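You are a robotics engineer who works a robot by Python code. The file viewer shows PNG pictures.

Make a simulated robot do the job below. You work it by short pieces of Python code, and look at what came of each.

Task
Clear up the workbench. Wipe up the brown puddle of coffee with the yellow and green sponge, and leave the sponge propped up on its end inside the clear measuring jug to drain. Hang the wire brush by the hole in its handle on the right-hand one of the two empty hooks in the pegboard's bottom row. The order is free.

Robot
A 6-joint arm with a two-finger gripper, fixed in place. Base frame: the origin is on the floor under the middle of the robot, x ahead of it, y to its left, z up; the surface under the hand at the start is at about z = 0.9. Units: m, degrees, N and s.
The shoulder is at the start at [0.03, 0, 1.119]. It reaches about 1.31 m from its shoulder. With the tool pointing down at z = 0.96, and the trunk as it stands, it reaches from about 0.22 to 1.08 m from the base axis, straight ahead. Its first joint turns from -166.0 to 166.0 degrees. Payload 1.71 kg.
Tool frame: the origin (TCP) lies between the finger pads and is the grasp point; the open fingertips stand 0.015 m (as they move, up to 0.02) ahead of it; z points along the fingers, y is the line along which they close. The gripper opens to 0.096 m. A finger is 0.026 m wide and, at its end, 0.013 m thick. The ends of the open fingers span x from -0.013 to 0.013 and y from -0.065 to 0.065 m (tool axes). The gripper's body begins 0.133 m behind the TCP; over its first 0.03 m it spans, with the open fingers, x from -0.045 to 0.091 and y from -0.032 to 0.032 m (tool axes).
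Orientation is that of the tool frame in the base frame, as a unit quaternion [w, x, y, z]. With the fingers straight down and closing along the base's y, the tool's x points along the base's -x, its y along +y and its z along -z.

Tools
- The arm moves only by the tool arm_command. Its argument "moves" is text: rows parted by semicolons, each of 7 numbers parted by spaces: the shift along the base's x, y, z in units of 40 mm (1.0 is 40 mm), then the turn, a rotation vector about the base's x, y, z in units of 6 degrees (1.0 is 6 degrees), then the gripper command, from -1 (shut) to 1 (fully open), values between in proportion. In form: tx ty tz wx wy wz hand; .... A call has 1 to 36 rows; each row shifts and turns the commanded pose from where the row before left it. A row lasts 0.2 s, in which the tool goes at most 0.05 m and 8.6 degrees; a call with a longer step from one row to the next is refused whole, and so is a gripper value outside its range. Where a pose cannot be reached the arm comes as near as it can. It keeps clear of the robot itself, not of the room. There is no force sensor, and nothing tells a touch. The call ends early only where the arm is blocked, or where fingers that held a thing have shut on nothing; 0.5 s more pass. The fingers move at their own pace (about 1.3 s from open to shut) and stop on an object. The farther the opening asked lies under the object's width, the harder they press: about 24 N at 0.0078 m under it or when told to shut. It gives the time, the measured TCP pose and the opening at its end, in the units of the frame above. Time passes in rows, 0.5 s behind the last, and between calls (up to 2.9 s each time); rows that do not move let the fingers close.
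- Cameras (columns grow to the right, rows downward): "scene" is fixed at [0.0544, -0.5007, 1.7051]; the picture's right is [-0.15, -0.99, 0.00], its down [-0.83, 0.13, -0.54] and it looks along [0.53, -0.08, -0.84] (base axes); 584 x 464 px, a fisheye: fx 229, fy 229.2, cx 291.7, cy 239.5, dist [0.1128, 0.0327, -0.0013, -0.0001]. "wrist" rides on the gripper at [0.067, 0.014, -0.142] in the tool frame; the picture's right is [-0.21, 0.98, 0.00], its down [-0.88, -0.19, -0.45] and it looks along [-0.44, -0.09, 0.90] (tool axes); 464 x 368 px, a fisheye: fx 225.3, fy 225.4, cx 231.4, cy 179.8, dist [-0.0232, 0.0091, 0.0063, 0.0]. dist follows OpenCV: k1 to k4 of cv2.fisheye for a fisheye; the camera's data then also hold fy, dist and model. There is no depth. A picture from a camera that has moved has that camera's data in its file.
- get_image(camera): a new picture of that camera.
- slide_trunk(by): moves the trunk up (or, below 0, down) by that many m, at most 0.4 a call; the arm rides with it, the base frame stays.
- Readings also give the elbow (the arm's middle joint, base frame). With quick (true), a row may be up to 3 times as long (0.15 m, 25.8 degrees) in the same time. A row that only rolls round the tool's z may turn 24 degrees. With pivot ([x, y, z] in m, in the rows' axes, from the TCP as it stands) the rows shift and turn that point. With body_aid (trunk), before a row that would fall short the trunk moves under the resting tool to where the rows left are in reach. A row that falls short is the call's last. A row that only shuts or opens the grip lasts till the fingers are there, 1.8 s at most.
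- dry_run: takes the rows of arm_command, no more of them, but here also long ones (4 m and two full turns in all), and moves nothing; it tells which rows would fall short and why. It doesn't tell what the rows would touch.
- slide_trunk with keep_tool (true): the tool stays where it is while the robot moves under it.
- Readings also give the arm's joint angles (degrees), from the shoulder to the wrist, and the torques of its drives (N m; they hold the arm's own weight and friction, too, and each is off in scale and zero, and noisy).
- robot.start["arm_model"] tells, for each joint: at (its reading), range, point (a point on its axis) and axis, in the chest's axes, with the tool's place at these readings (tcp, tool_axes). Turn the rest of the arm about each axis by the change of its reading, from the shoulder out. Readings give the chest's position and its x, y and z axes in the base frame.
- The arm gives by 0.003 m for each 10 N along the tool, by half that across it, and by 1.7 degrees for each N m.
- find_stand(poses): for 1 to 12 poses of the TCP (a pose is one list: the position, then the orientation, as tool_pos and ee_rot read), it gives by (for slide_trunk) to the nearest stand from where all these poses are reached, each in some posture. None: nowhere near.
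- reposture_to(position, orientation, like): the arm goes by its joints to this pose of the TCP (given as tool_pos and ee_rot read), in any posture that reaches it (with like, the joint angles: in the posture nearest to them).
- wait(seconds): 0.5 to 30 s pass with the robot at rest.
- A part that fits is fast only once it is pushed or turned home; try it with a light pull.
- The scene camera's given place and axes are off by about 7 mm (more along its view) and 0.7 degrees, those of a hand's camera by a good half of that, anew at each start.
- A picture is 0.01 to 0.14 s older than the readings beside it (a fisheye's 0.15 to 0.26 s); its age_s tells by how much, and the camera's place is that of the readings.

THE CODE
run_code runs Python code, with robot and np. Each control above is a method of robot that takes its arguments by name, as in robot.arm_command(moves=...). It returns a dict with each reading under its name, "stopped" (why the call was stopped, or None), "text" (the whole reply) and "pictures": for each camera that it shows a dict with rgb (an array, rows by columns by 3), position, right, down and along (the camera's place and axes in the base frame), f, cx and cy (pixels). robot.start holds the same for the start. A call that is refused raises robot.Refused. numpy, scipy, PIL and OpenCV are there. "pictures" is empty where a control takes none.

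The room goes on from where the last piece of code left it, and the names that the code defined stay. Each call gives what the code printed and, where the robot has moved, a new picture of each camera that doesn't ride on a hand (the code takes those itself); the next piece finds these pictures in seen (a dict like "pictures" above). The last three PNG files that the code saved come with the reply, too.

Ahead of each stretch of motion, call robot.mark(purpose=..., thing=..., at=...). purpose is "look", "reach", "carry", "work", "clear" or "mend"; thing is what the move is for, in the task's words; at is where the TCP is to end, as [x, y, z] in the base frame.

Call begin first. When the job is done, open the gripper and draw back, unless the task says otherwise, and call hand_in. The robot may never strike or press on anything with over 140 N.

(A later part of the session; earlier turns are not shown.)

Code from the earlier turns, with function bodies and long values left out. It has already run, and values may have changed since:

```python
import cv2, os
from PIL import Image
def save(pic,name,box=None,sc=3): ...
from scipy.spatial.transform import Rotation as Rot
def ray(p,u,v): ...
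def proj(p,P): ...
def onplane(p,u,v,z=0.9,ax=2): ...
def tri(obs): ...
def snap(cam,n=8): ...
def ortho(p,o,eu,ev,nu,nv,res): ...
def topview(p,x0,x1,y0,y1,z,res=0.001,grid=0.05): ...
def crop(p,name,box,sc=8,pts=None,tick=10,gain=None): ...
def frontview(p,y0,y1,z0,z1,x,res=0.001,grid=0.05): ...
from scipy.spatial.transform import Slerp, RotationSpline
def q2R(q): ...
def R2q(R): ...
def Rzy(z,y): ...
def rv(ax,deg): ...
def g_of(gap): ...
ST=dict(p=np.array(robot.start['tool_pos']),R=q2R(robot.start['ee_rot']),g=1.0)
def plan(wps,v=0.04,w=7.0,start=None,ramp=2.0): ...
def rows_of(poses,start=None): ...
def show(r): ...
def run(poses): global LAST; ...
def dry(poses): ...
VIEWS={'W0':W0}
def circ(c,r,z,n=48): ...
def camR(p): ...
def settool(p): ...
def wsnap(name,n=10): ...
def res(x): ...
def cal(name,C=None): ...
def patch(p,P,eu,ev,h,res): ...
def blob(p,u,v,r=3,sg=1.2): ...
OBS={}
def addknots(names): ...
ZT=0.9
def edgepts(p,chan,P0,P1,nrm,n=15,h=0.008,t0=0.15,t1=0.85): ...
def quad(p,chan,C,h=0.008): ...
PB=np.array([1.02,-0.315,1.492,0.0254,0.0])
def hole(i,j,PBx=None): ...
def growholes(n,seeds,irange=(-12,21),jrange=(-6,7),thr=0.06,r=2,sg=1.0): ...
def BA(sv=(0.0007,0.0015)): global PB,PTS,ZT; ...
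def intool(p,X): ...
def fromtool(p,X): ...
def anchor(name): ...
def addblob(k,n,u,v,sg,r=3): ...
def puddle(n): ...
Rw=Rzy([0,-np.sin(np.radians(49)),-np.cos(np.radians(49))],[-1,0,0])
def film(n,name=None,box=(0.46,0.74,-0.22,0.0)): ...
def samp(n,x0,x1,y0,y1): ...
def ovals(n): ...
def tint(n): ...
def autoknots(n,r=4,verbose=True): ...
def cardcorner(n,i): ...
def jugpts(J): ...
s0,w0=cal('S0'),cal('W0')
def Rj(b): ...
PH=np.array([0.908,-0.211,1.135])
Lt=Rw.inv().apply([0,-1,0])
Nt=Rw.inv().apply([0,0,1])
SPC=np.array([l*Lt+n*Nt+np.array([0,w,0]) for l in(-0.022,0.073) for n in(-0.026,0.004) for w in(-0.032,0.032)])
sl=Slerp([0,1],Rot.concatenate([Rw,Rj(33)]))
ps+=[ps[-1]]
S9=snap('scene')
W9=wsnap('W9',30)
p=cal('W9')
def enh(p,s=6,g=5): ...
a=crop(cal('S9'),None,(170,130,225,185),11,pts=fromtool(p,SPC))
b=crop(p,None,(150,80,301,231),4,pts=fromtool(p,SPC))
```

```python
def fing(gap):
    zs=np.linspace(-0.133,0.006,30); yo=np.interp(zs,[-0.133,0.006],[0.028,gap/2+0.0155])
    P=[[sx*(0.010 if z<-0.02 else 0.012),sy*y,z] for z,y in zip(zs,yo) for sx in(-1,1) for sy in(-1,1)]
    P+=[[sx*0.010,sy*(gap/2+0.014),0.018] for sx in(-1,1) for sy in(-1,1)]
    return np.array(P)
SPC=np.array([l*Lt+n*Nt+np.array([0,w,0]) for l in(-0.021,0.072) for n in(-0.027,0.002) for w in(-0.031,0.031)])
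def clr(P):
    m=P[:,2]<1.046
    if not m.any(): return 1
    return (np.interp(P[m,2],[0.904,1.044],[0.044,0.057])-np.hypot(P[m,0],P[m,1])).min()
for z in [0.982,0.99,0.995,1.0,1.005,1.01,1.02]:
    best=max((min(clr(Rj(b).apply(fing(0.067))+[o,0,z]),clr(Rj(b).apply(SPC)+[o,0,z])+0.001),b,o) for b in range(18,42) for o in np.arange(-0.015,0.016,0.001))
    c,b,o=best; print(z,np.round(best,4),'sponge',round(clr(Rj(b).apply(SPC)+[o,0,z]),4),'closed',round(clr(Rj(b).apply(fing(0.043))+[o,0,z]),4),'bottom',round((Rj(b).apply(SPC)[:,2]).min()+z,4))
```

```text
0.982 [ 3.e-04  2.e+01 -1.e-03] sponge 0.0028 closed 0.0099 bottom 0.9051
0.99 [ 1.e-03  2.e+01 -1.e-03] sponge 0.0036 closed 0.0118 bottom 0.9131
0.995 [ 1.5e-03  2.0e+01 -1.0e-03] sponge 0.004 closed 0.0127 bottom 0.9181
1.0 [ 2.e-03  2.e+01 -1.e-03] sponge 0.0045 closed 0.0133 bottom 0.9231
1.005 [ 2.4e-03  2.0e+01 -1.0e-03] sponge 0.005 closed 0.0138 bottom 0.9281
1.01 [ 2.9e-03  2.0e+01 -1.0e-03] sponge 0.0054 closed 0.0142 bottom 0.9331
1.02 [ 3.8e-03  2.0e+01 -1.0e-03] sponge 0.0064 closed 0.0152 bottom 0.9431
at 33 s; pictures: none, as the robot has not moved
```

```python
for b in [22,24,26,28,30]:
  for z in [0.984,0.99,0.996,1.002,1.01]:
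    c,o=max((min(clr(Rj(b).apply(fing(0.067))+[o,0,z]),clr(Rj(b).apply(SPC)+[o,0,z])+0.001),o) for o in np.arange(-0.015,0.016,0.0005))
    S=Rj(b).apply(SPC)+[o,0,z]; i=S[:,2].argmin()
    print(b,z,'clear %.4f off %.4f'%(c,o),'low edge',np.round(S[i],4))
print(cal('W9')['tp'])
```

```text
22 0.984 clear 0.0004 off -0.0010 low edge [ 0.0011 -0.031   0.9071]
22 0.99 clear 0.0010 off -0.0010 low edge [ 0.0011 -0.031   0.9131]
22 0.996 clear 0.0015 off -0.0010 low edge [ 0.0011 -0.031   0.9191]
22 1.002 clear 0.0021 off -0.0010 low edge [ 0.0011 -0.031   0.9251]
22 1.01 clear 0.0028 off -0.0010 low edge [ 0.0011 -0.031   0.9331]
24 0.984 clear 0.0005 off -0.0015 low edge [ 0.0033 -0.031   0.9073]
24 0.99 clear 0.0010 off -0.0015 low edge [ 0.0033 -0.031   0.9133]
24 0.996 clear 0.0016 off -0.0015 low edge [ 0.0033 -0.031   0.9193]
24 1.002 clear 0.0021 off -0.0015 low edge [ 0.0033 -0.031   0.9253]
24 1.01 clear 0.0029 off -0.0015 low edge [ 0.0033 -0.031   0.9333]
26 0.984 clear 0.0004 off -0.0015 low edge [ 0.0059 -0.031   0.9075]
26 0.99 clear 0.0010 off -0.0015 low edge [ 0.0059 -0.031   0.9135]
26 0.996 clear 0.0015 off -0.0015 low edge [ 0.0059 -0.031   0.9195]
26 1.002 clear 0.0021 off -0.0015 low edge [ 0.0059 -0.031   0.9255]
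26 1.01 clear 0.0028 off -0.0015 low edge [ 0.0059 -0.031   0.9335]
28 0.984 clear -0.0003 off 0.0005 low edge [ 0.0106 -0.031   0.9078]
28 0.99 clear 0.0008 off -0.0015 low edge [ 0.0086 -0.031   0.9138]
28 0.996 clear 0.0016 off -0.0020 low edge [ 0.0081 -0.031   0.9198]
28 1.002 clear 0.0021 off -0.0020 low edge [ 0.0081 -0.031   0.9258]
28 1.01 clear 0.0029 off -0.0020 low edge [ 0.0081 -0.031   0.9338]
30 0.984 clear -0.0010 off 0.0020 low edge [ 0.0148 -0.031   0.9082]
30 0.99 clear 0.0003 off 0.0000 low edge [ 0.0128 -0.031   0.9142]
30 0.996 clear 0.0011 off -0.0010 low edge [ 0.0118 -0.031   0.9202]
30 1.002 clear 0.0019 off -0.0015 low edge [ 0.0113 -0.031   0.9262]
30 1.01 clear 0.0028 off -0.0020 low edge [ 0.0108 -0.031   0.9342]
[ 0.91048744 -0.21268112  1.13739837]
at 33 s; pictures: none, as the robot has not moved
```

```python
anchor('W9')
PJ=np.array([0.917,-0.2085,0.987])
robot.mark(purpose='carry',thing='yellow and green sponge',at=PJ.tolist())
ps=plan([([0.915,-0.209,1.08],Rj(30)),(PJ,Rj(28))],v=0.022); ps+=[ps[-1]]
r=run(ps)
W10=wsnap('W10',20); S10=snap('scene'); VIEWS['S10']=S10
p=cal('W10')
save(W10,'a.png',None,3)
crop(S10,'b.png',(160,130,240,210),10)
Image.fromarray(np.hstack([topview(enh(p),0.83,0.99,-0.29,-0.13,1.044,0.00025,0.02),topview(enh(p),0.83,0.99,-0.29,-0.13,0.903,0.00025,0.02)])).save('c.png')
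```

```text
t 35.5 stop None pos [0.9158, -0.2079, 0.9842] err mm [-1.2  0.6 -2.8] rot err [ 0.19  0.34 -0.31] gap 0.042
  q [15.4, 39.4, 0.0, 128.3, 8.2, 62.5, -16.9] tau [1.54, -37.64, -0.33, -14.8, 0.14, -0.51, -0.08] elbow [0.3335, -0.0867, 1.5056] chest [0.0181, -0.0004, 1.1182]
W10 tcp [ 0.917  -0.2062  0.9847] err [-0.   2.3 -2.3] [ 0.07  0.17 -0.29] spread [0. 0. 0.]
at 35 s; pictures: scene, a.png, b.png, c.png
```

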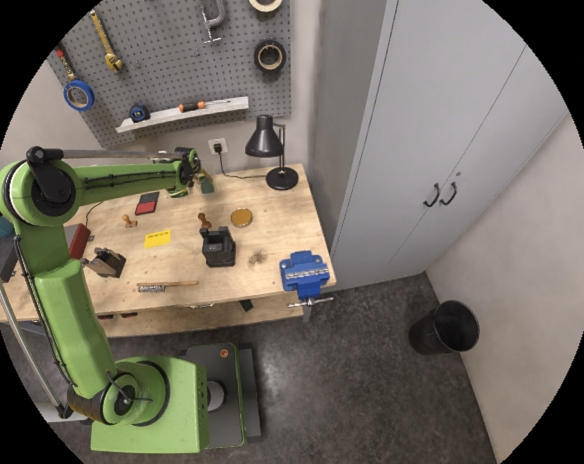

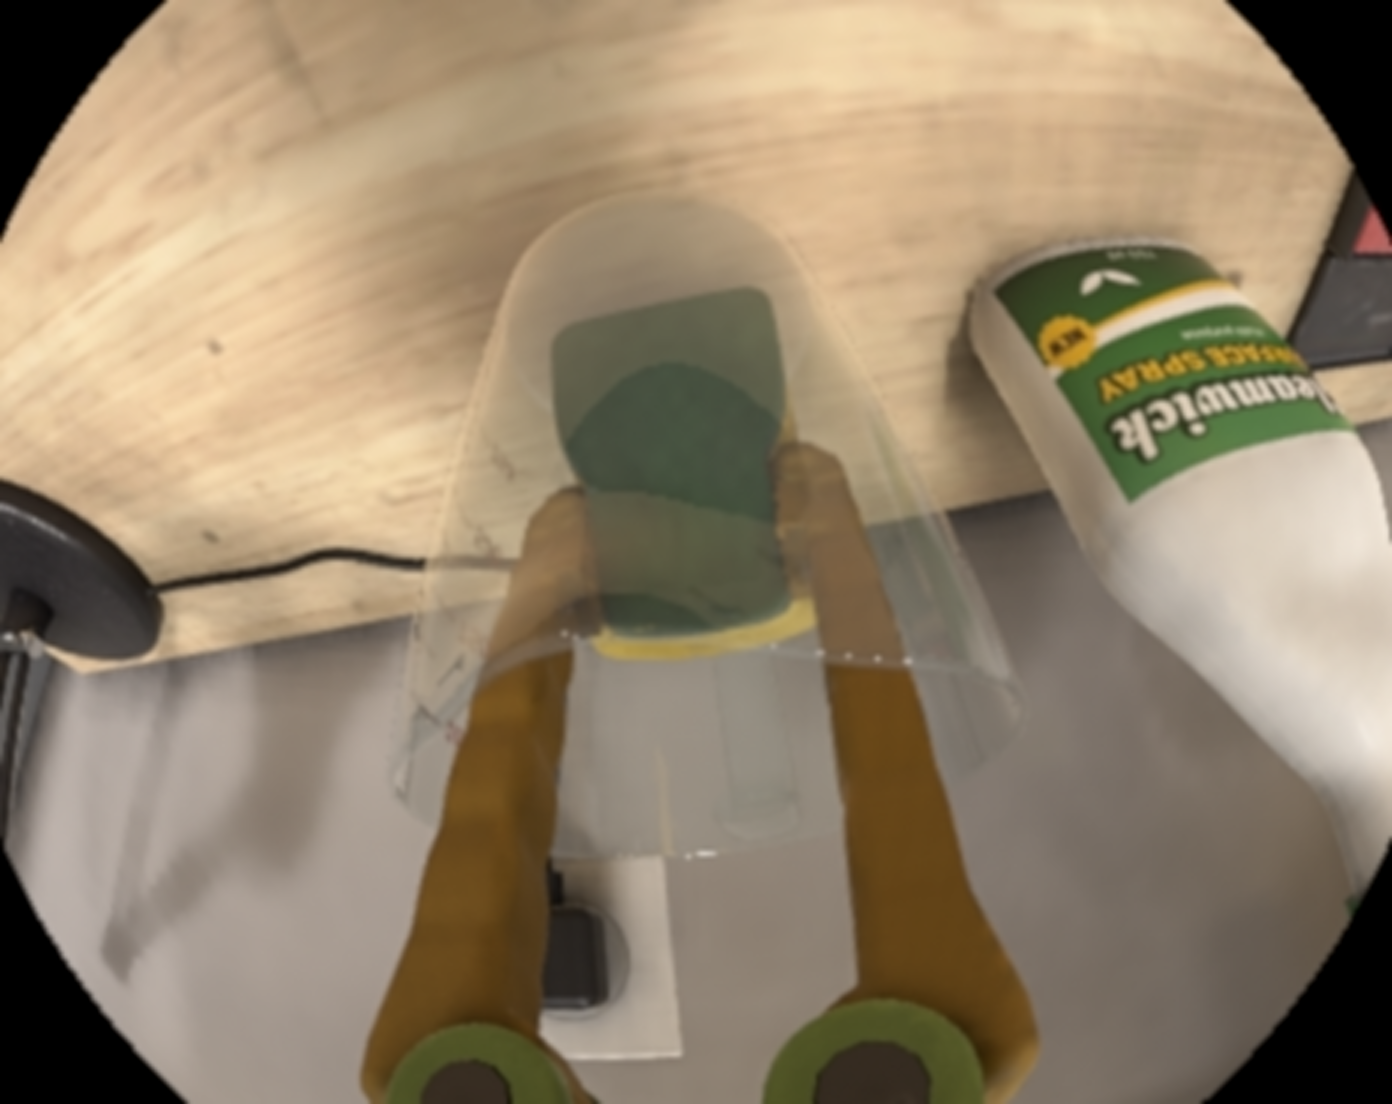

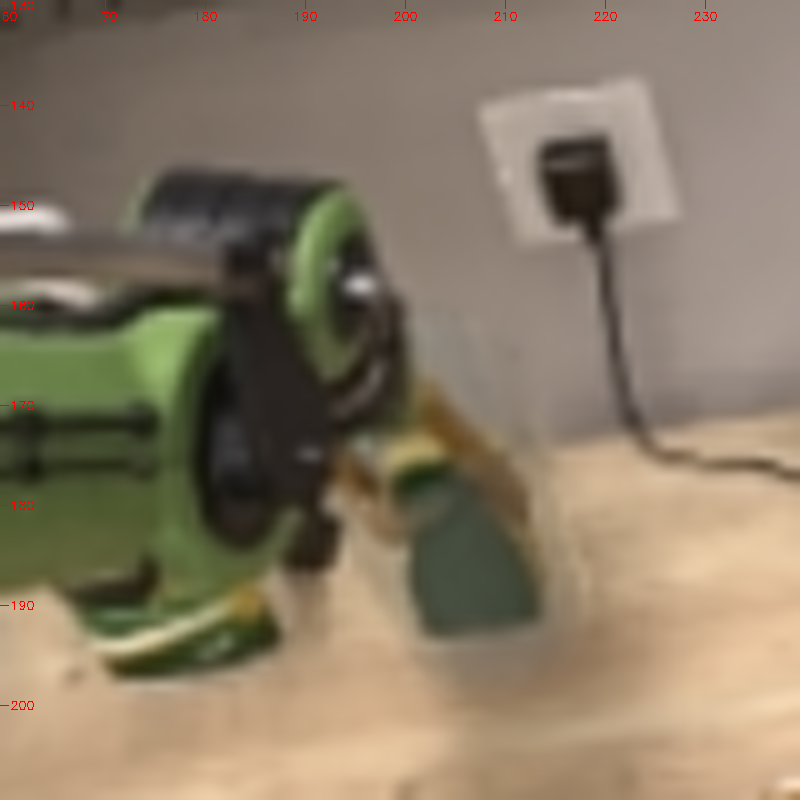

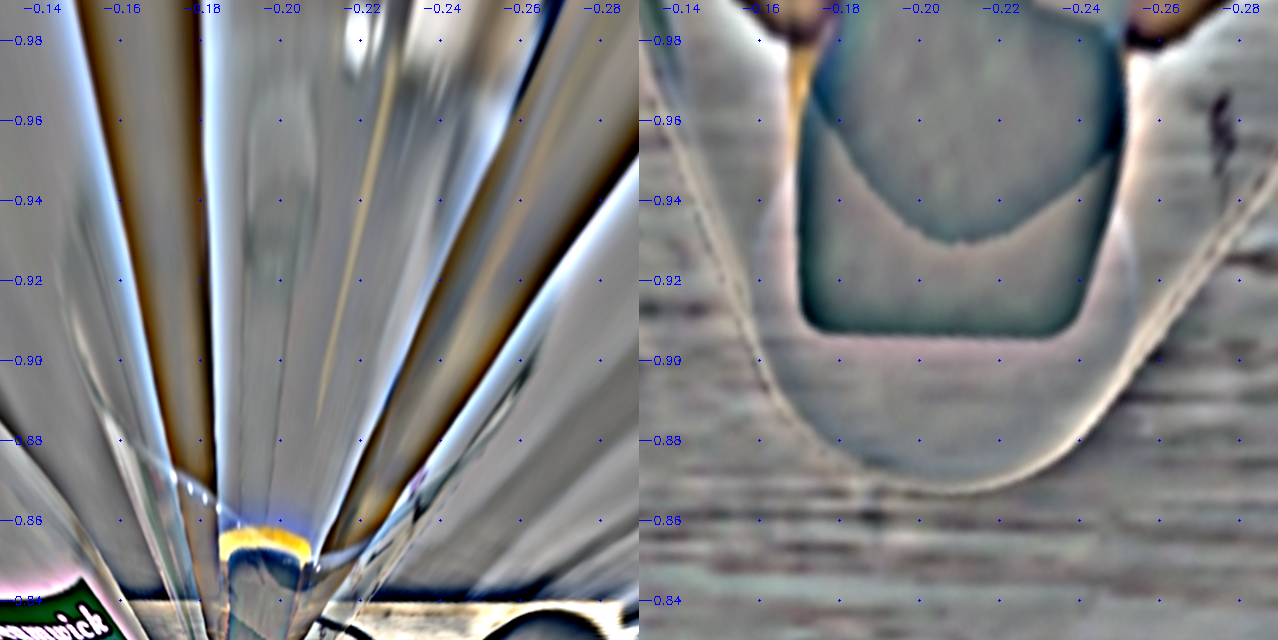

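```python
S10=snap('scene',20); VIEWS['S10']=S10; tint('S10'); film('S10','c.png')
anchor('W10')
PU=np.array([0.905,-0.207,1.095])
robot.mark(purpose='clear',thing='yellow and green sponge',at=PU.tolist())
g=g_of(0.067); p0=ST['p'].copy()
ps=[(p0,ST['R'],g),(p0,ST['R'],g)]
ps+=plan([([0.9165,-0.2068,1.02],None,g),([0.915,-0.207,1.055],None,g_of(0.071)),(PU,Rj(28),g_of(0.071))],v=0.02,start=dict(p=p0,R=ST['R'],g=g)); ps+=[ps[-1]]
r=run(ps)
W11=wsnap('W11',20); S11=snap('scene'); VIEWS['S11']=S11
save(W11,'a.png',None,3)
crop(S11,'b.png',(160,130,240,210),10)
```

```text
S10 0.9798
t 38.5 stop None pos [0.9048, -0.2089, 1.0933] err mm [-0.2 -1.9 -1.7] rot err [ 0.03 -0.02 -0.11] gap 0.0708
  q [15.8, 31.0, 0.0, 118.2, 8.6, 62.3, -18.0] tau [0.71, -35.37, -0.64, -16.49, 0.05, -0.63, -0.02] elbow [0.2782, -0.0697, 1.5456] chest [0.018, -0.0004, 1.1182]
W11 tcp [ 0.9039 -0.2068  1.0951] err [-1.1  0.2  0.1] [-0.08 -0.09  0.3 ] spread [0. 0. 0.]
at 38 s; pictures: scene, c.png, a.png, b.png
```

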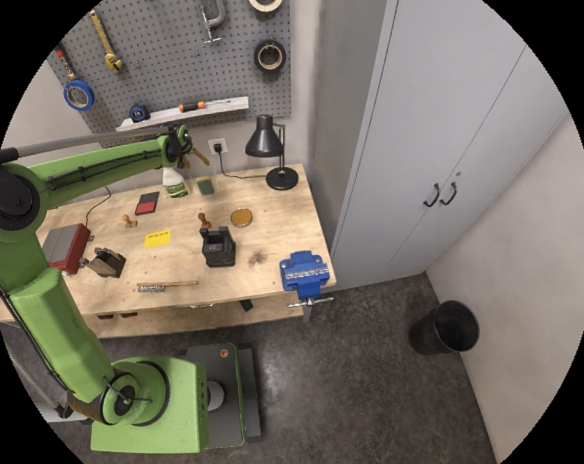

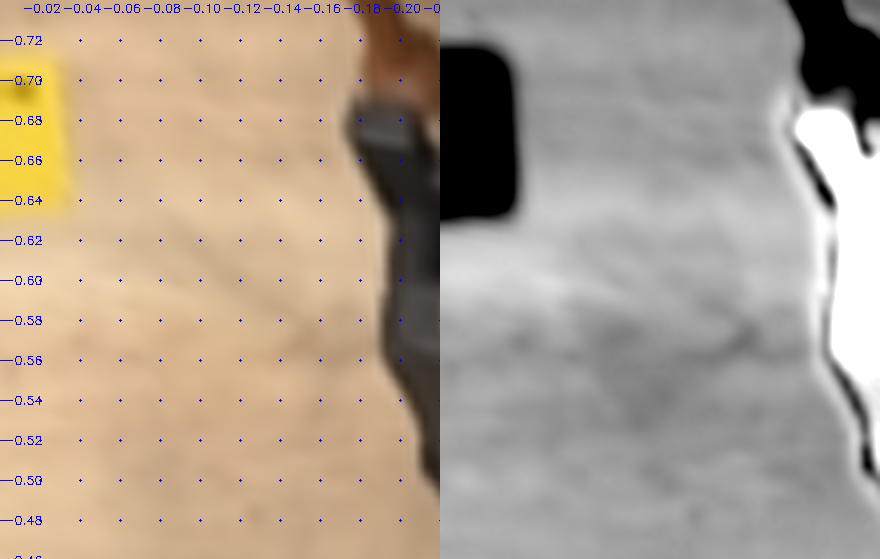

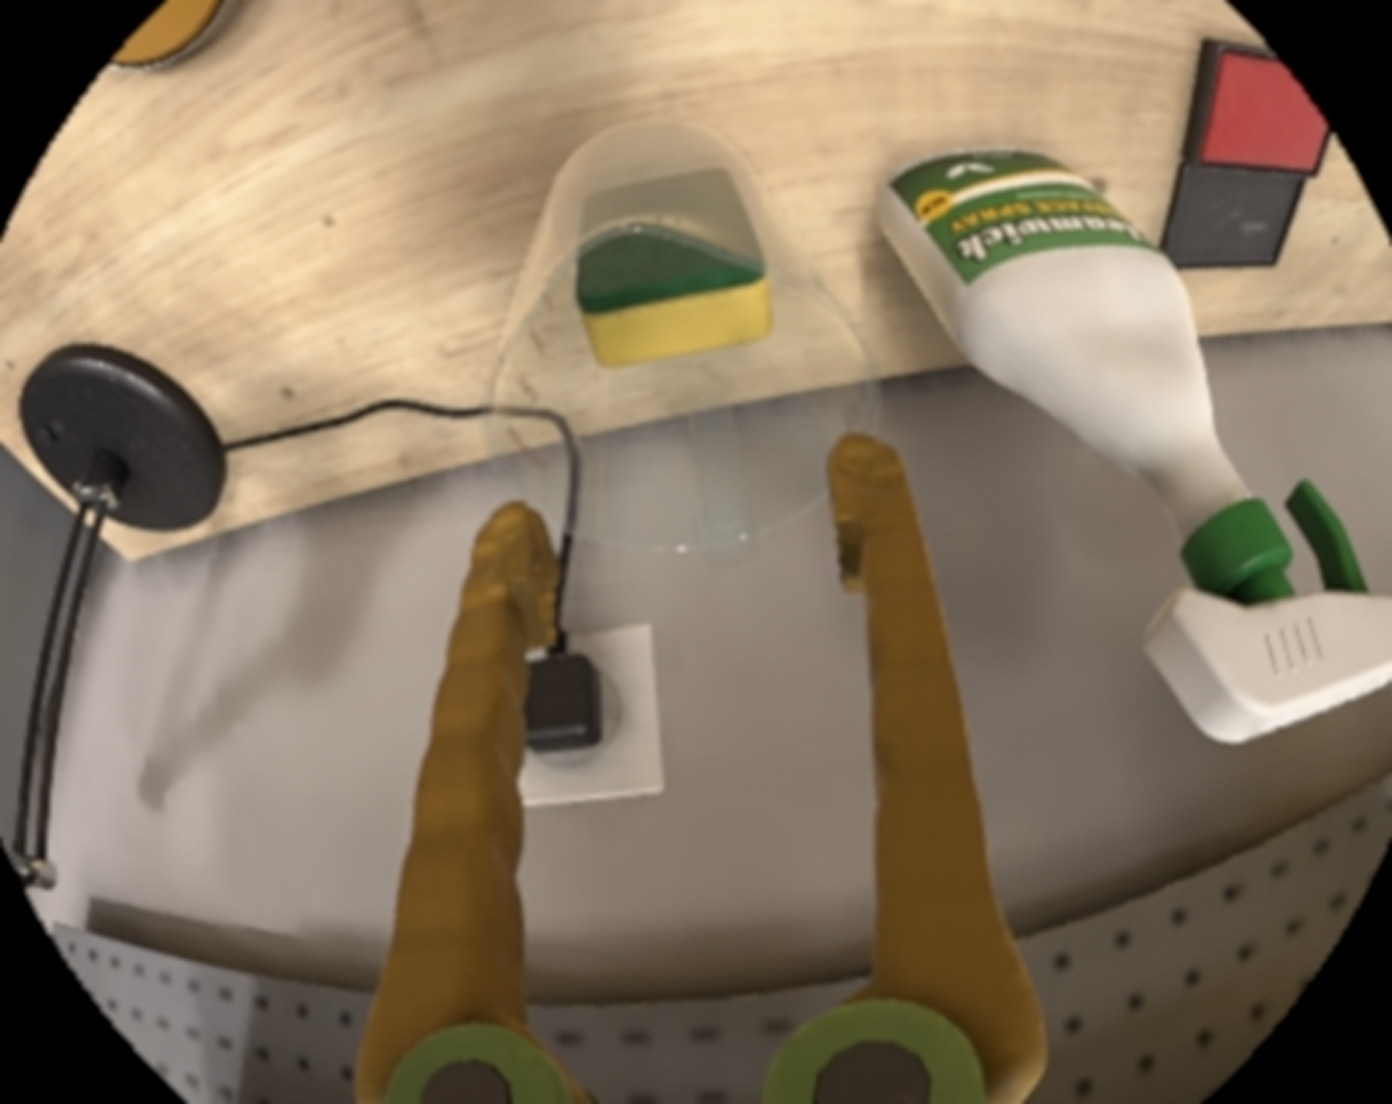

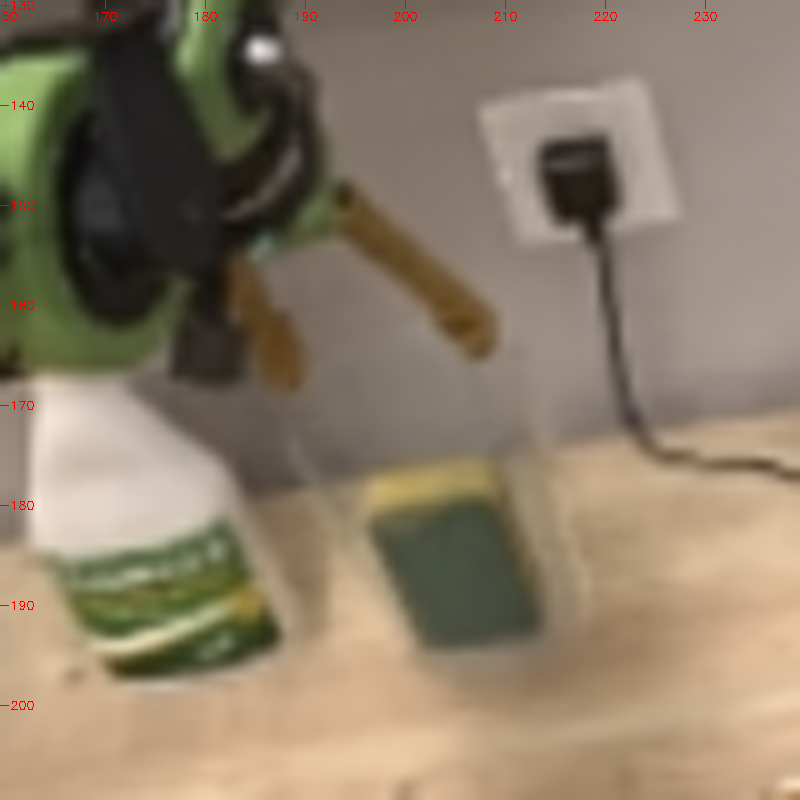

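```python
W11=wsnap('W11',10)
def gridimg(p,o,eu,ev,u0,u1,v0,v1,res,grid):
    a=ortho(p,np.array(o)+u0*np.array(eu)+v0*np.array(ev),eu,ev,int(round((u1-u0)/res)),int(round((v1-v0)/res)),res).copy()
    for u in np.arange(np.ceil(u0/grid-1e-6)*grid,u1,grid):
        c=int(round((u-u0)/res)); cv2.putText(a,'%d'%round(u*1e3),(c-8,10),0,0.35,(0,0,255),1)
        for v in np.arange(np.ceil(v0/grid-1e-6)*grid,v1,grid):
            rr=int(round((v-v0)/res)); cv2.circle(a,(c,rr),1,(0,0,255),-1)
    for v in np.arange(np.ceil(v0/grid-1e-6)*grid,v1,grid): cv2.putText(a,'%d'%round(v*1e3),(0,int(round((v-v0)/res))+4),0,0.35,(0,0,255),1)
    return a
Hh=PTS['hole'].copy(); eb=np.array([0.085,1,0]); eb/=np.linalg.norm(eb); nb=np.array([eb[1],-eb[0],0])
ims=[gridimg(cal(n),Hh,eb,[0,0,-1],-0.025,0.035,-0.025,0.025,0.00014,0.005) for n in ['W5','W7','W8','W6','W1','W2']]
Image.fromarray(np.vstack([np.hstack(ims[:3]),np.hstack(ims[3:])])).save('a.png')
ims=[gridimg(cal(n),Hh,eb,[0,0,-1],-0.03,0.28,-0.04,0.025,0.00025,0.01) for n in ['W5','W1','W2']]
Image.fromarray(np.vstack(ims)).save('b.png')
ims=[gridimg(cal(n),Hh,eb,nb,-0.03,0.28,-0.05,0.02,0.00025,0.01) for n in ['W0','S0','W6']]
Image.fromarray(np.vstack(ims)).save('c.png')
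```

```text
W11 tcp [ 0.9039 -0.2068  1.0951] err [-1.1  0.2  0.1] [-0.08 -0.09  0.3 ] spread [0. 0. 0.]
at 38 s; pictures: a.png, b.png, c.png
```

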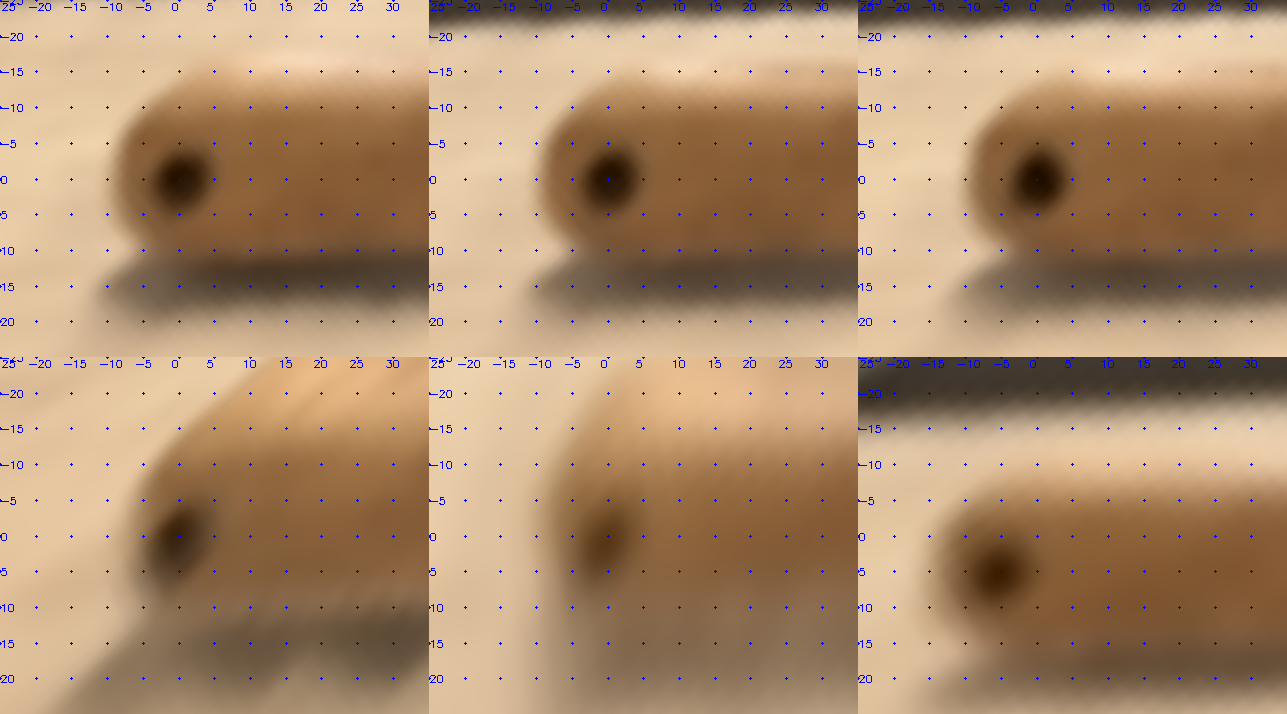

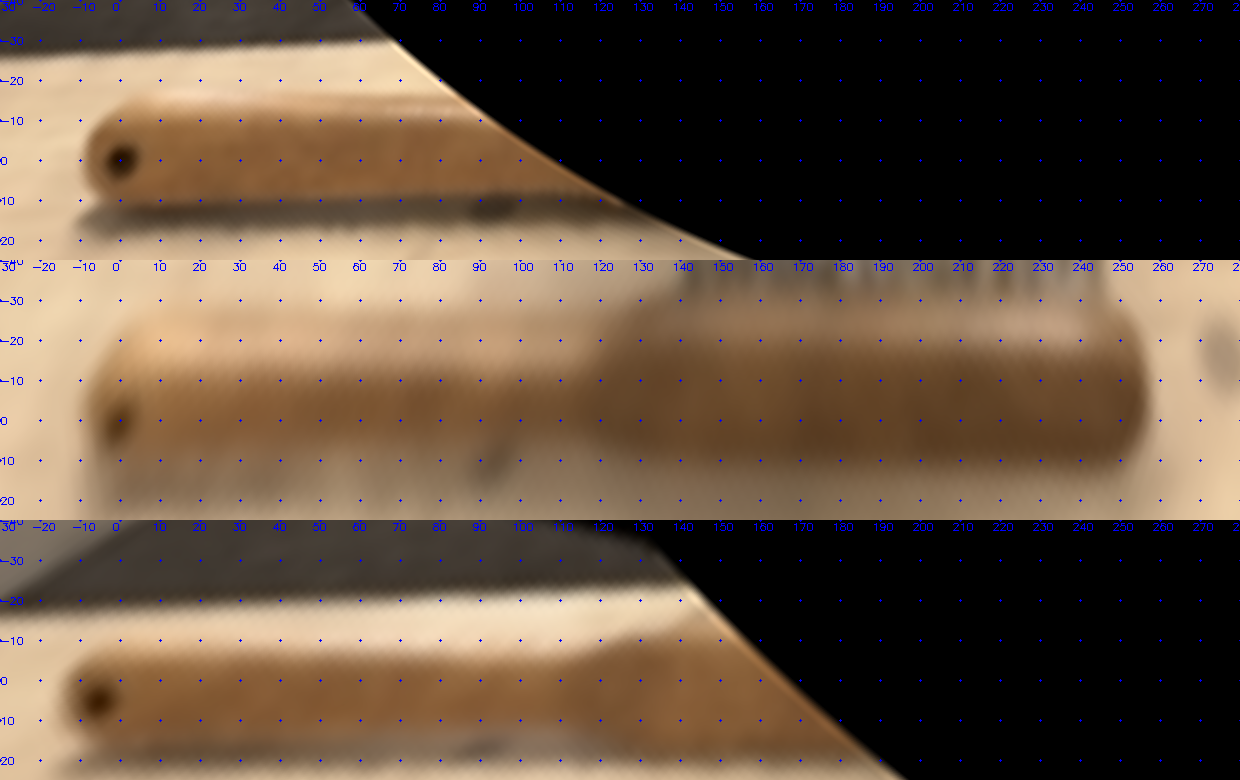

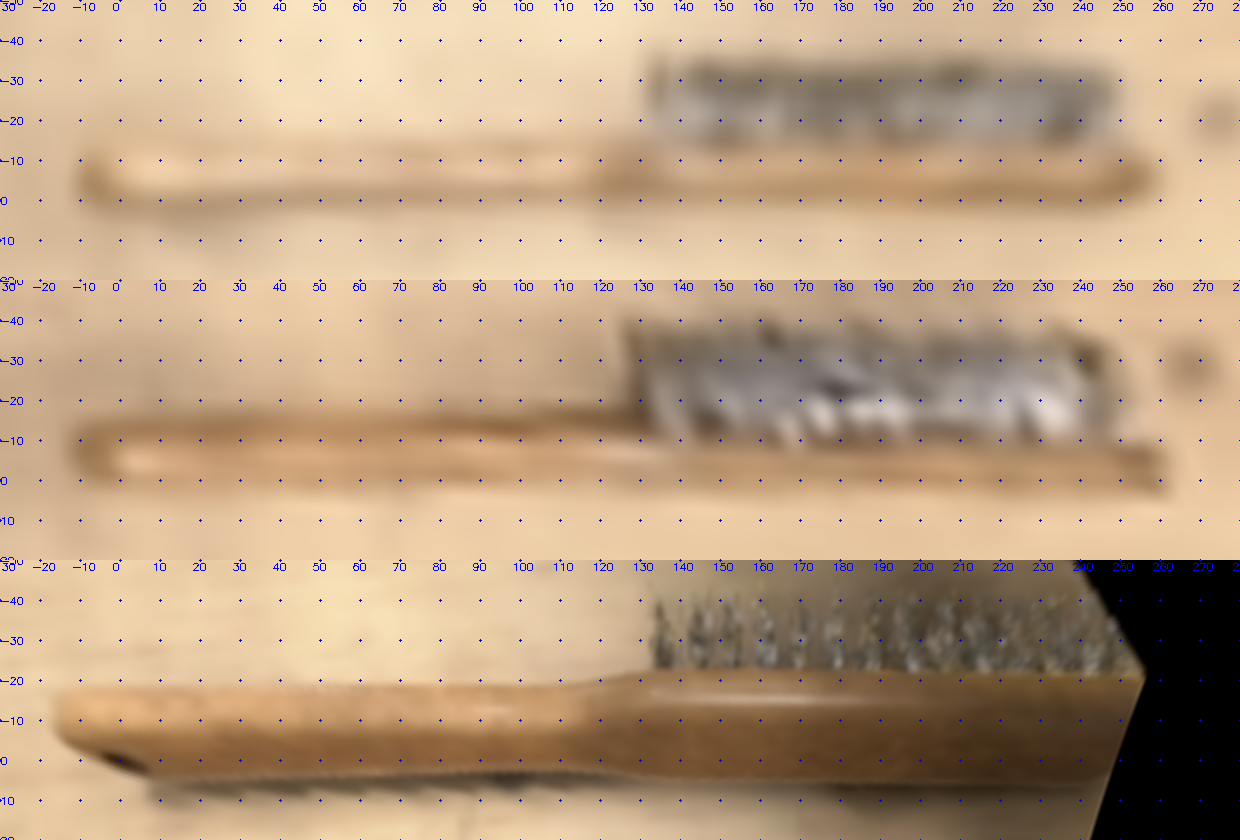

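```python
s0,w0=cal('S0'),cal('W0')
for nm,a,b in [('top',(196,48),(230,347)),('root',(197,53),(230,341)),('tip',(193.3,53.5),(222.5,336.5)),('bend',(194.7,56.3),(224.3,333))]:
    print(nm,tri([(s0,*a),(w0,*b)]))
print('shelf lip top R',tri([(s0,248.3,103),(w0,174.3,277.5)]))
print('screwdriver',tri([(s0,200.7,104),(w0,235.2,281.7)]),tri([(s0,180.7,107.5),(w0,261,277.7)]))
print('clamp bar',tri([(s0,203.5,42.2),(w0,217,351.8)]))
ims=[gridimg(enh(cal(n),8,2.5),[1.0263,0,0],[0,-1,0],[0,0,-1],y,y+0.10,-1.55,-1.45,0.0002,0.01) for n,y in [('S0',0.27),('W0',0.27),('S0',0.03)]]
Image.fromarray(np.hstack(ims)).save('a.png')
ims=[gridimg(enh(cal(n),8,2.5),[0,y,0],[1,0,0],[0,0,-1],0.90,1.05,-1.55,-1.45,0.00033,0.01) for n,y in [('S0',PB[1]),('W0',PB[1]),('S0',PB[1]+9*PB[3])]]
Image.fromarray(np.hstack(ims)).save('b.png')
```

```text
top (array([ 1.01962715, -0.31449681,  1.51595351]), [array([ 0.04, -0.19]), array([ 0.09, -0.21])])
root (array([ 1.01687108, -0.31405454,  1.49870548]), [array([ 0.02, -0.07]), array([ 0.04, -0.08])])
tip (array([ 0.94315626, -0.31571415,  1.51536856]), [array([ 0.07, -0.27]), array([ 0.14, -0.31])])
bend (array([ 0.95458865, -0.31491911,  1.50184045]), [array([-0.05,  0.19]), array([-0.1 ,  0.22])])
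shelf lip top R (array([ 0.93493406, -0.47289594,  1.31221631]), [array([-0.11,  0.23]), array([-0.15,  0.25])])
screwdriver (array([ 0.96888099, -0.28792014,  1.32346057]), [array([ 0.06, -0.11]), array([ 0.08, -0.13])]) (array([ 0.96188526, -0.20975454,  1.32776852]), [array([ 0.17, -0.3 ]), array([ 0.24, -0.38])])
clamp bar (array([ 1.00982997, -0.34657834,  1.53254519]), [array([ 0.02, -0.12]), array([ 0.05, -0.13])])
at 38 s; pictures: a.png, b.png
```

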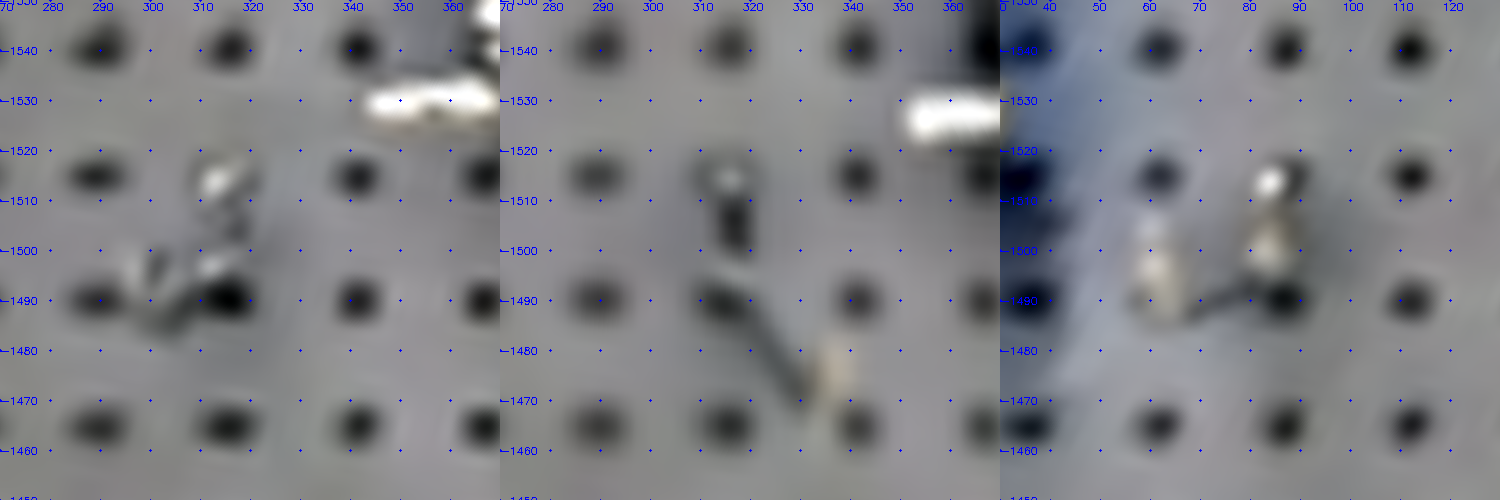

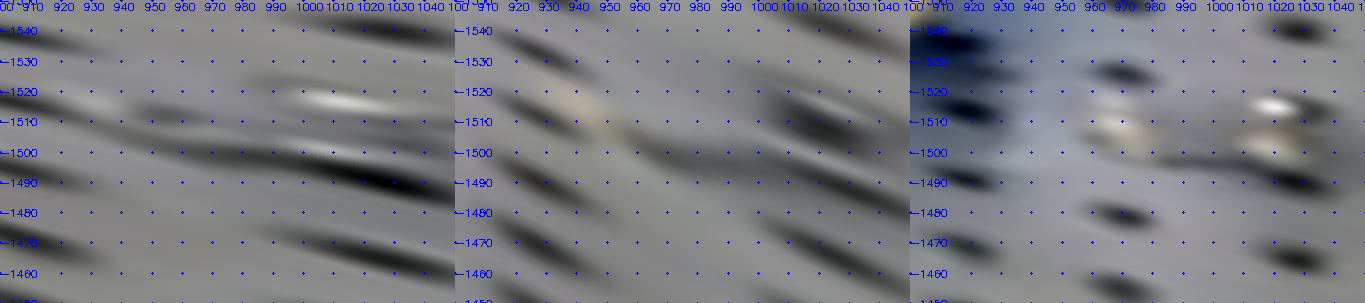

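```python
def wristov(sn,wn,el):
    s=cal(sn); w=cal(wn); Wc=fromtool(w,[0,0,-0.252]); uv=proj(s,Wc); d=Wc-s['position']; d/=np.linalg.norm(d)
    e1=np.cross(d,[0,0,1]); e1/=np.linalg.norm(e1); e2=np.cross(d,e1); t=np.linspace(0,2*np.pi,36,endpoint=False)[:,None]
    pts=[fromtool(w,[0,0,-z]) for z in(0,0.05,0.1,0.15,0.2,0.252)]
    pts=np.vstack([pts,Wc+0.05*(np.cos(t)*e1+np.sin(t)*e2),Wc+0.1*(np.cos(t)*e1+np.sin(t)*e2)])
    u,v=int(uv[0]),int(uv[1]); return crop(s,None,(u-45,v-40,u+45,v+40),7,pts=pts)
Image.fromarray(np.vstack([np.hstack([wristov('S1','W1',0),wristov('S2','W2',0)]),np.hstack([wristov('S6','W6',0),wristov('S9','W9',0)])])).save('a.png')
print('tape top',[np.round(onplane(s0,140,102,x,0),3) for x in(0.95,0.97,0.99)],'bottom front',onplane(s0,137,122,1.315),'sides',[np.round(onplane(s0,u,v,0.97,0),3) for u,v in((129.5,113),(149.5,115))])
print('wrench bottom',onplane(s0,118,69,1.01,0))
```

```text
tape top [array([ 0.95 , -0.068,  1.387]), array([ 0.97 , -0.059,  1.38 ]), array([ 0.99 , -0.049,  1.373])] bottom front [ 0.94256801 -0.0235672   1.315     ] sides [array([0.97 , 0.003, 1.347]), array([ 0.97 , -0.073,  1.32 ])]
wrench bottom [ 1.01       -0.01367178  1.50643504]
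at 38 s; pictures: a.png
```

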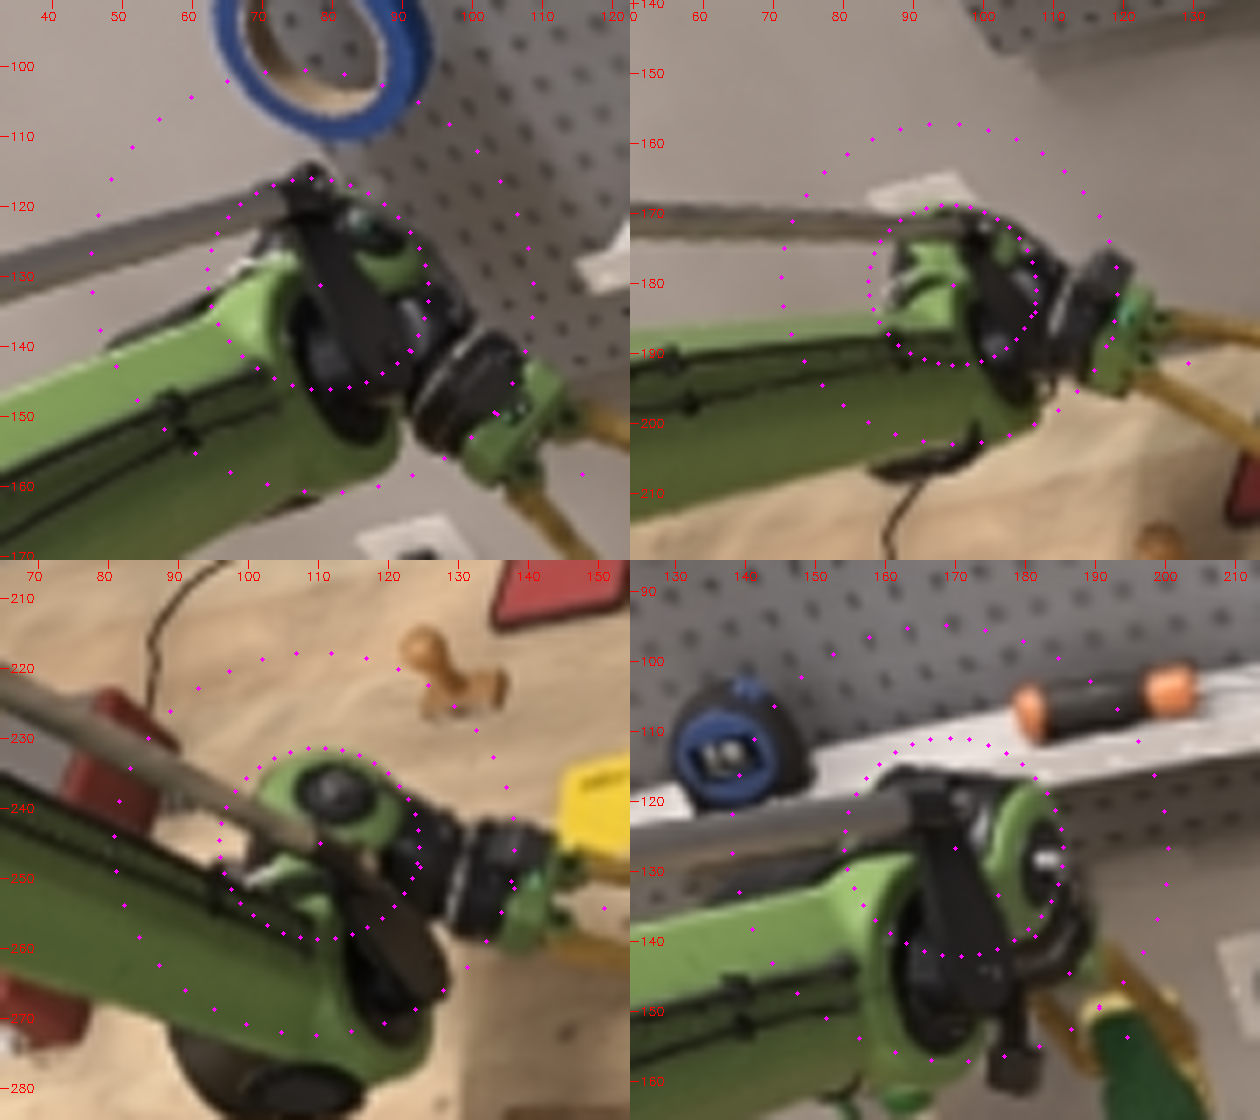

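```python
anchor('W11')
Rb=Rzy([0,0,-1],-nb); print(Rb.as_matrix())
DG=0.075
Pb=Hh+DG*eb-0.006*nb; Pb[2]=0.9235
sl=Slerp([0,1],Rot.concatenate([ST['R'],Rb]))
psb=plan([([0.80,-0.19,1.115],sl(0.2),g_of(0.065)),([0.53,-0.115,1.07],sl(0.8),g_of(0.045)),(Pb+[0.003,0,0.05],Rb,g_of(0.042))],v=0.042,w=8); psb+=[psb[-1]]
print(len(psb)); d=dry(psb)
def Rh(tilt,yaw=10,roll=0):
    R0=Rzy([0,-1,0],[-1,0,0])
    return rv([0,1,0],tilt)*rv([0,0,1],yaw)*rv([1,0,0],roll)*R0
ht=np.array([DG,0,0.008])
poses=[]
for H,t in [([0.92,-0.316,1.535],40),([0.97,-0.316,1.498],20)]:
    R=Rh(t,10,4); P=np.array(H)-R.apply(ht); poses.append([*P,*R2q(R)]); print(np.round(P,3),np.round(R.as_matrix().T,2).tolist(),'wrist',np.round(P+R.apply([0,0,-0.252]),3))
print(robot.find_stand(poses=poses+[[*Pb,*R2q(Rb)]])['text'])
```

```text
[[-0.08469459 -0.99640696  0.        ]
 [-0.99640696  0.08469459  0.        ]
 [-0.          0.         -1.        ]]
16
every row is in reach
[ 0.871 -0.303  1.48 ] [[0.65, -0.07, 0.76], [-0.75, -0.17, 0.63], [0.09, -0.98, -0.16]] wrist [ 0.848 -0.055  1.521]
[ 0.942 -0.303  1.429] [[0.35, -0.07, 0.93], [-0.93, -0.17, 0.34], [0.14, -0.98, -0.12]] wrist [ 0.907 -0.055  1.46 ]
by: 0.0
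at 38 s; pictures: scene
```

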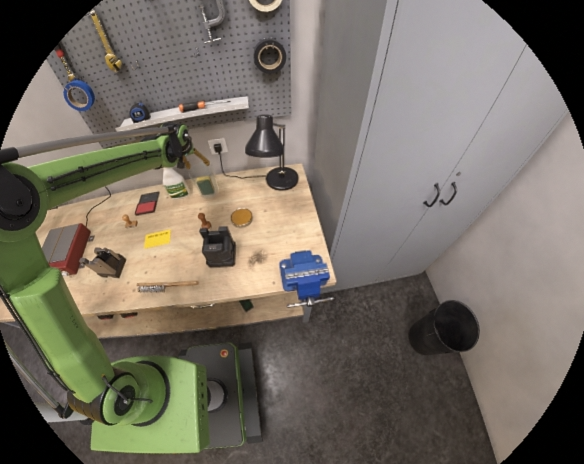

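```python
robot.mark(purpose='reach',thing='wire brush',at=Pb.tolist())
r=run(psb)
W12=wsnap('W12',20); S12=snap('scene'); VIEWS['S12']=S12
save(W12,'a.png',None,3)
film('W12','b.png')
```

```text
t 42.0 stop None pos [0.4296, -0.1017, 0.9733] err mm [ 0.7  0.1 -0.2] rot err [-0.08 -0.08 -0.09] gap 0.0436
  q [14.9, 4.7, 0.0, 146.6, 0.2, 89.1, -99.9] tau [0.34, -12.79, -0.56, -10.99, -0.15, 0.1, -0.05] elbow [0.0691, -0.0095, 1.6148] chest [0.0176, -0.0003, 1.1182]
W12 tcp [ 0.4299 -0.1003  0.9751] err [1.  1.5 1.6] [ 0.12 -0.11  0.17] spread [0. 0. 0.]
at 42 s; pictures: scene, a.png, b.png
```

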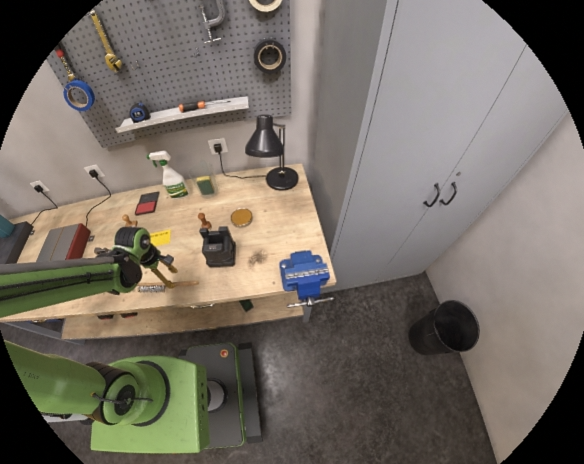

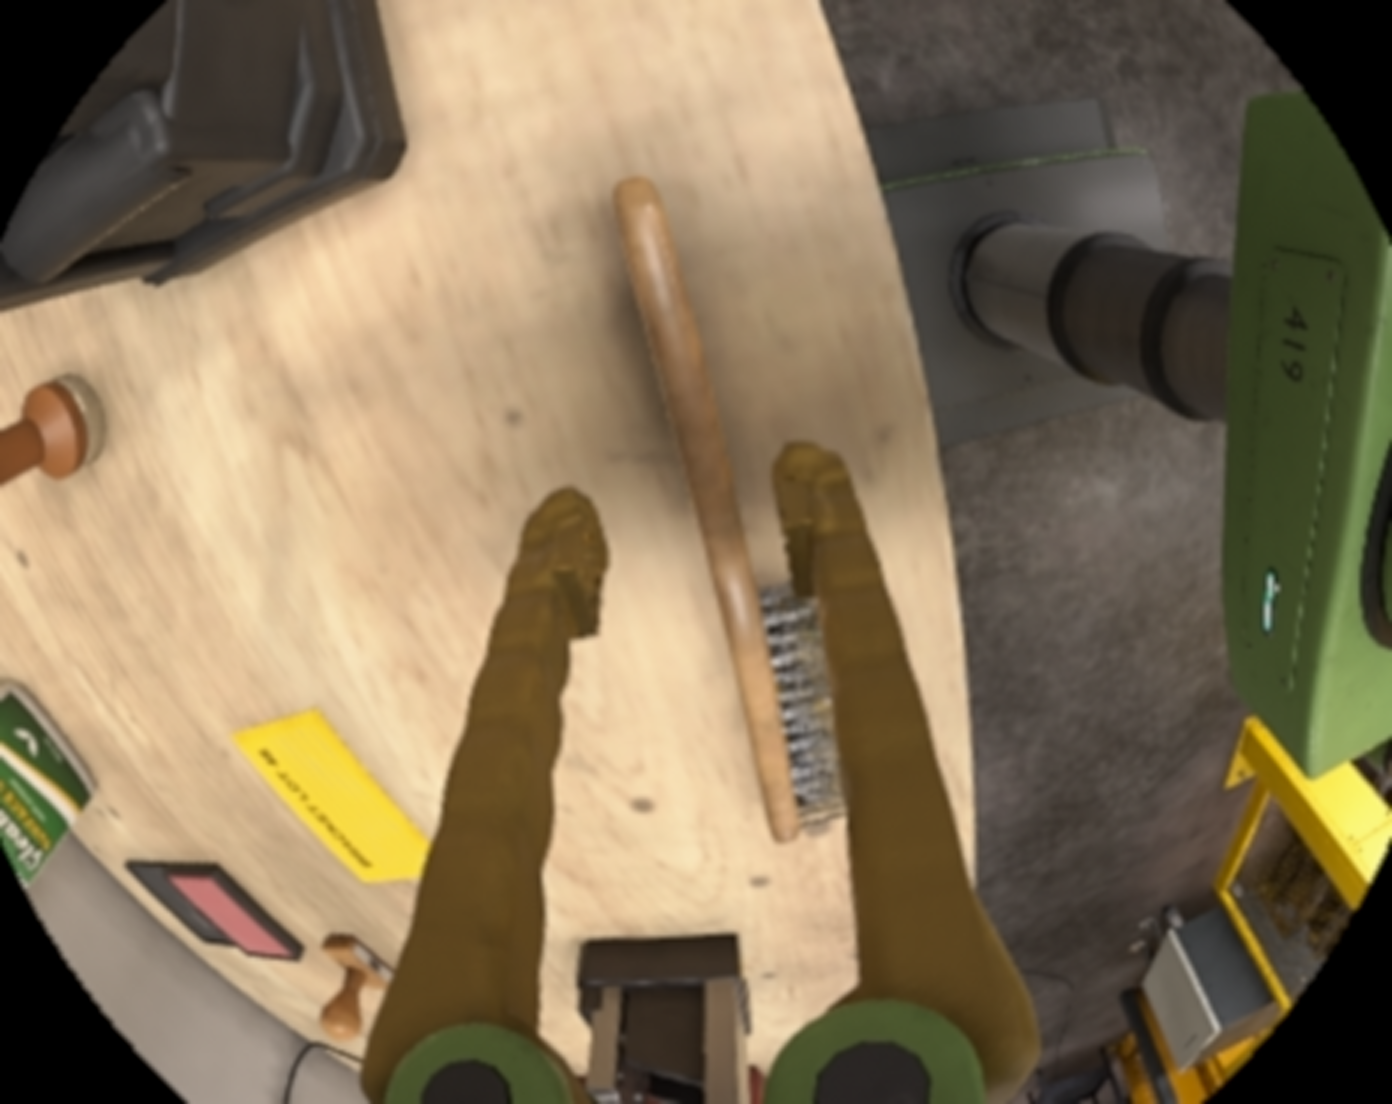

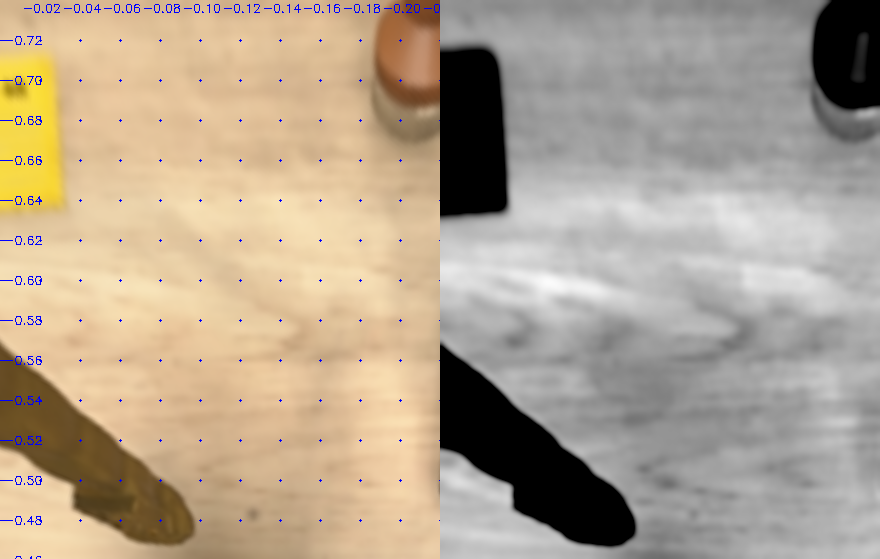

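```python
W12=wsnap('W12',24)
autoknots('W12'); cardcorner('W12',1); cardcorner('W12',2)
addblob('k16','W12',883/3-.3,433/3-.3,2.5); addblob('k16','W6',1219/3-.3,473/3-.3,2.5)
print([onplane(cal(n),*uv,ZT) for n,uv in OBS['k16'].items()])
BA(sv=(0.0012,0.002))
Hh=PTS['hole'].copy(); print(Hh)
p=cal('W12'); print('hole in tool',intool(p,Hh), p['tp'])
ims=[gridimg(p,Hh+[0,0,dz],eb,nb,-0.03,0.28,-0.04,0.02,0.00025,0.01) for dz in (0,0.008)]
Image.fromarray(np.vstack(ims)).save('a.png')
F=[[x,s*0.0218,z] for s in(-1,1) for x,z in[(0,0),(0,0.019),(0.012,0),(-0.012,0),(0.011,-0.017),(-0.011,-0.017)]]
crop(p,'b.png',(155,130,305,230),7,pts=fromtool(p,F))
```

```text
W12 tcp [ 0.4299 -0.1003  0.9751] err [1.  1.5 1.6] [ 0.12 -0.11  0.17] spread [0. 0. 0.]
W12 [('k3', [1.2, 1.1]), ('k4', [1.4, 0.7]), ('k5', [0.1, -0.0]), ('k8', [2.0, 0.7]), ('k14', [-0.2, 2.1])]
W12 1 [-0.2  2.5  0. ]
W12 2 [0.3 2.8 0. ]
[array([ 0.36474869, -0.08336227,  0.89927096]), array([ 0.36757059, -0.08370667,  0.89927096])]
wrist [ 3.4 -1.  -0.6] [ 0.03  0.16 -0.03] sd [1.3 1.2 1.6] [0.1  0.07 0.13]
scene [-1.6  6.5 -5.4] [ 0.19 -0.19  0.8 ]
ZT 0.9018 0.0015 PB [ 1.02658e+00 -3.12900e-01  1.49252e+00  2.54700e-02  1.21000e-03] [2.13e-03 1.79e-03 1.87e-03 7.00e-05 3.02e-03]
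  W0 [ 0.2 -0.2  0.6] [0.05 0.01 0.11]
  W1 [ 0.3  1.5 -1.2] [ 0.01 -0.04 -0.01]
  W12 [ 0.  -0.6 -0.8] [ 0.08 -0.1  -0.25]
  W4 [-0.5  1.  -1.1] [-0.09 -0.05 -0.06]
  W5 [ 1.  -0.   2.1] [0.04 0.03 0.08]
  W6 [ 2.5 -1.8  0.3] [0.   0.01 0.05]
  W7 [-2.1 -0.8 -0.1] [-0.01  0.06 -0.04]
  W8 [-1.   0.8  0.4] [-0.05  0.1   0.01]
{'S0': 0.17, 'W0': 0.14, 'W1': 0.14, 'W4': 0.09, 'W5': 0.07, 'W6': 0.28, 'W7': 0.05, 'W8': 0.07, 'W12': 0.22, 'hS2': 0.13, 'hW0': 0.15}
[ 0.42552886 -0.17740702  0.91844517]
hole in tool [ 0.07685257 -0.00197962  0.05565782] [ 0.42997401 -0.10086103  0.97438247]
at 42 s; pictures: a.png, b.png
```

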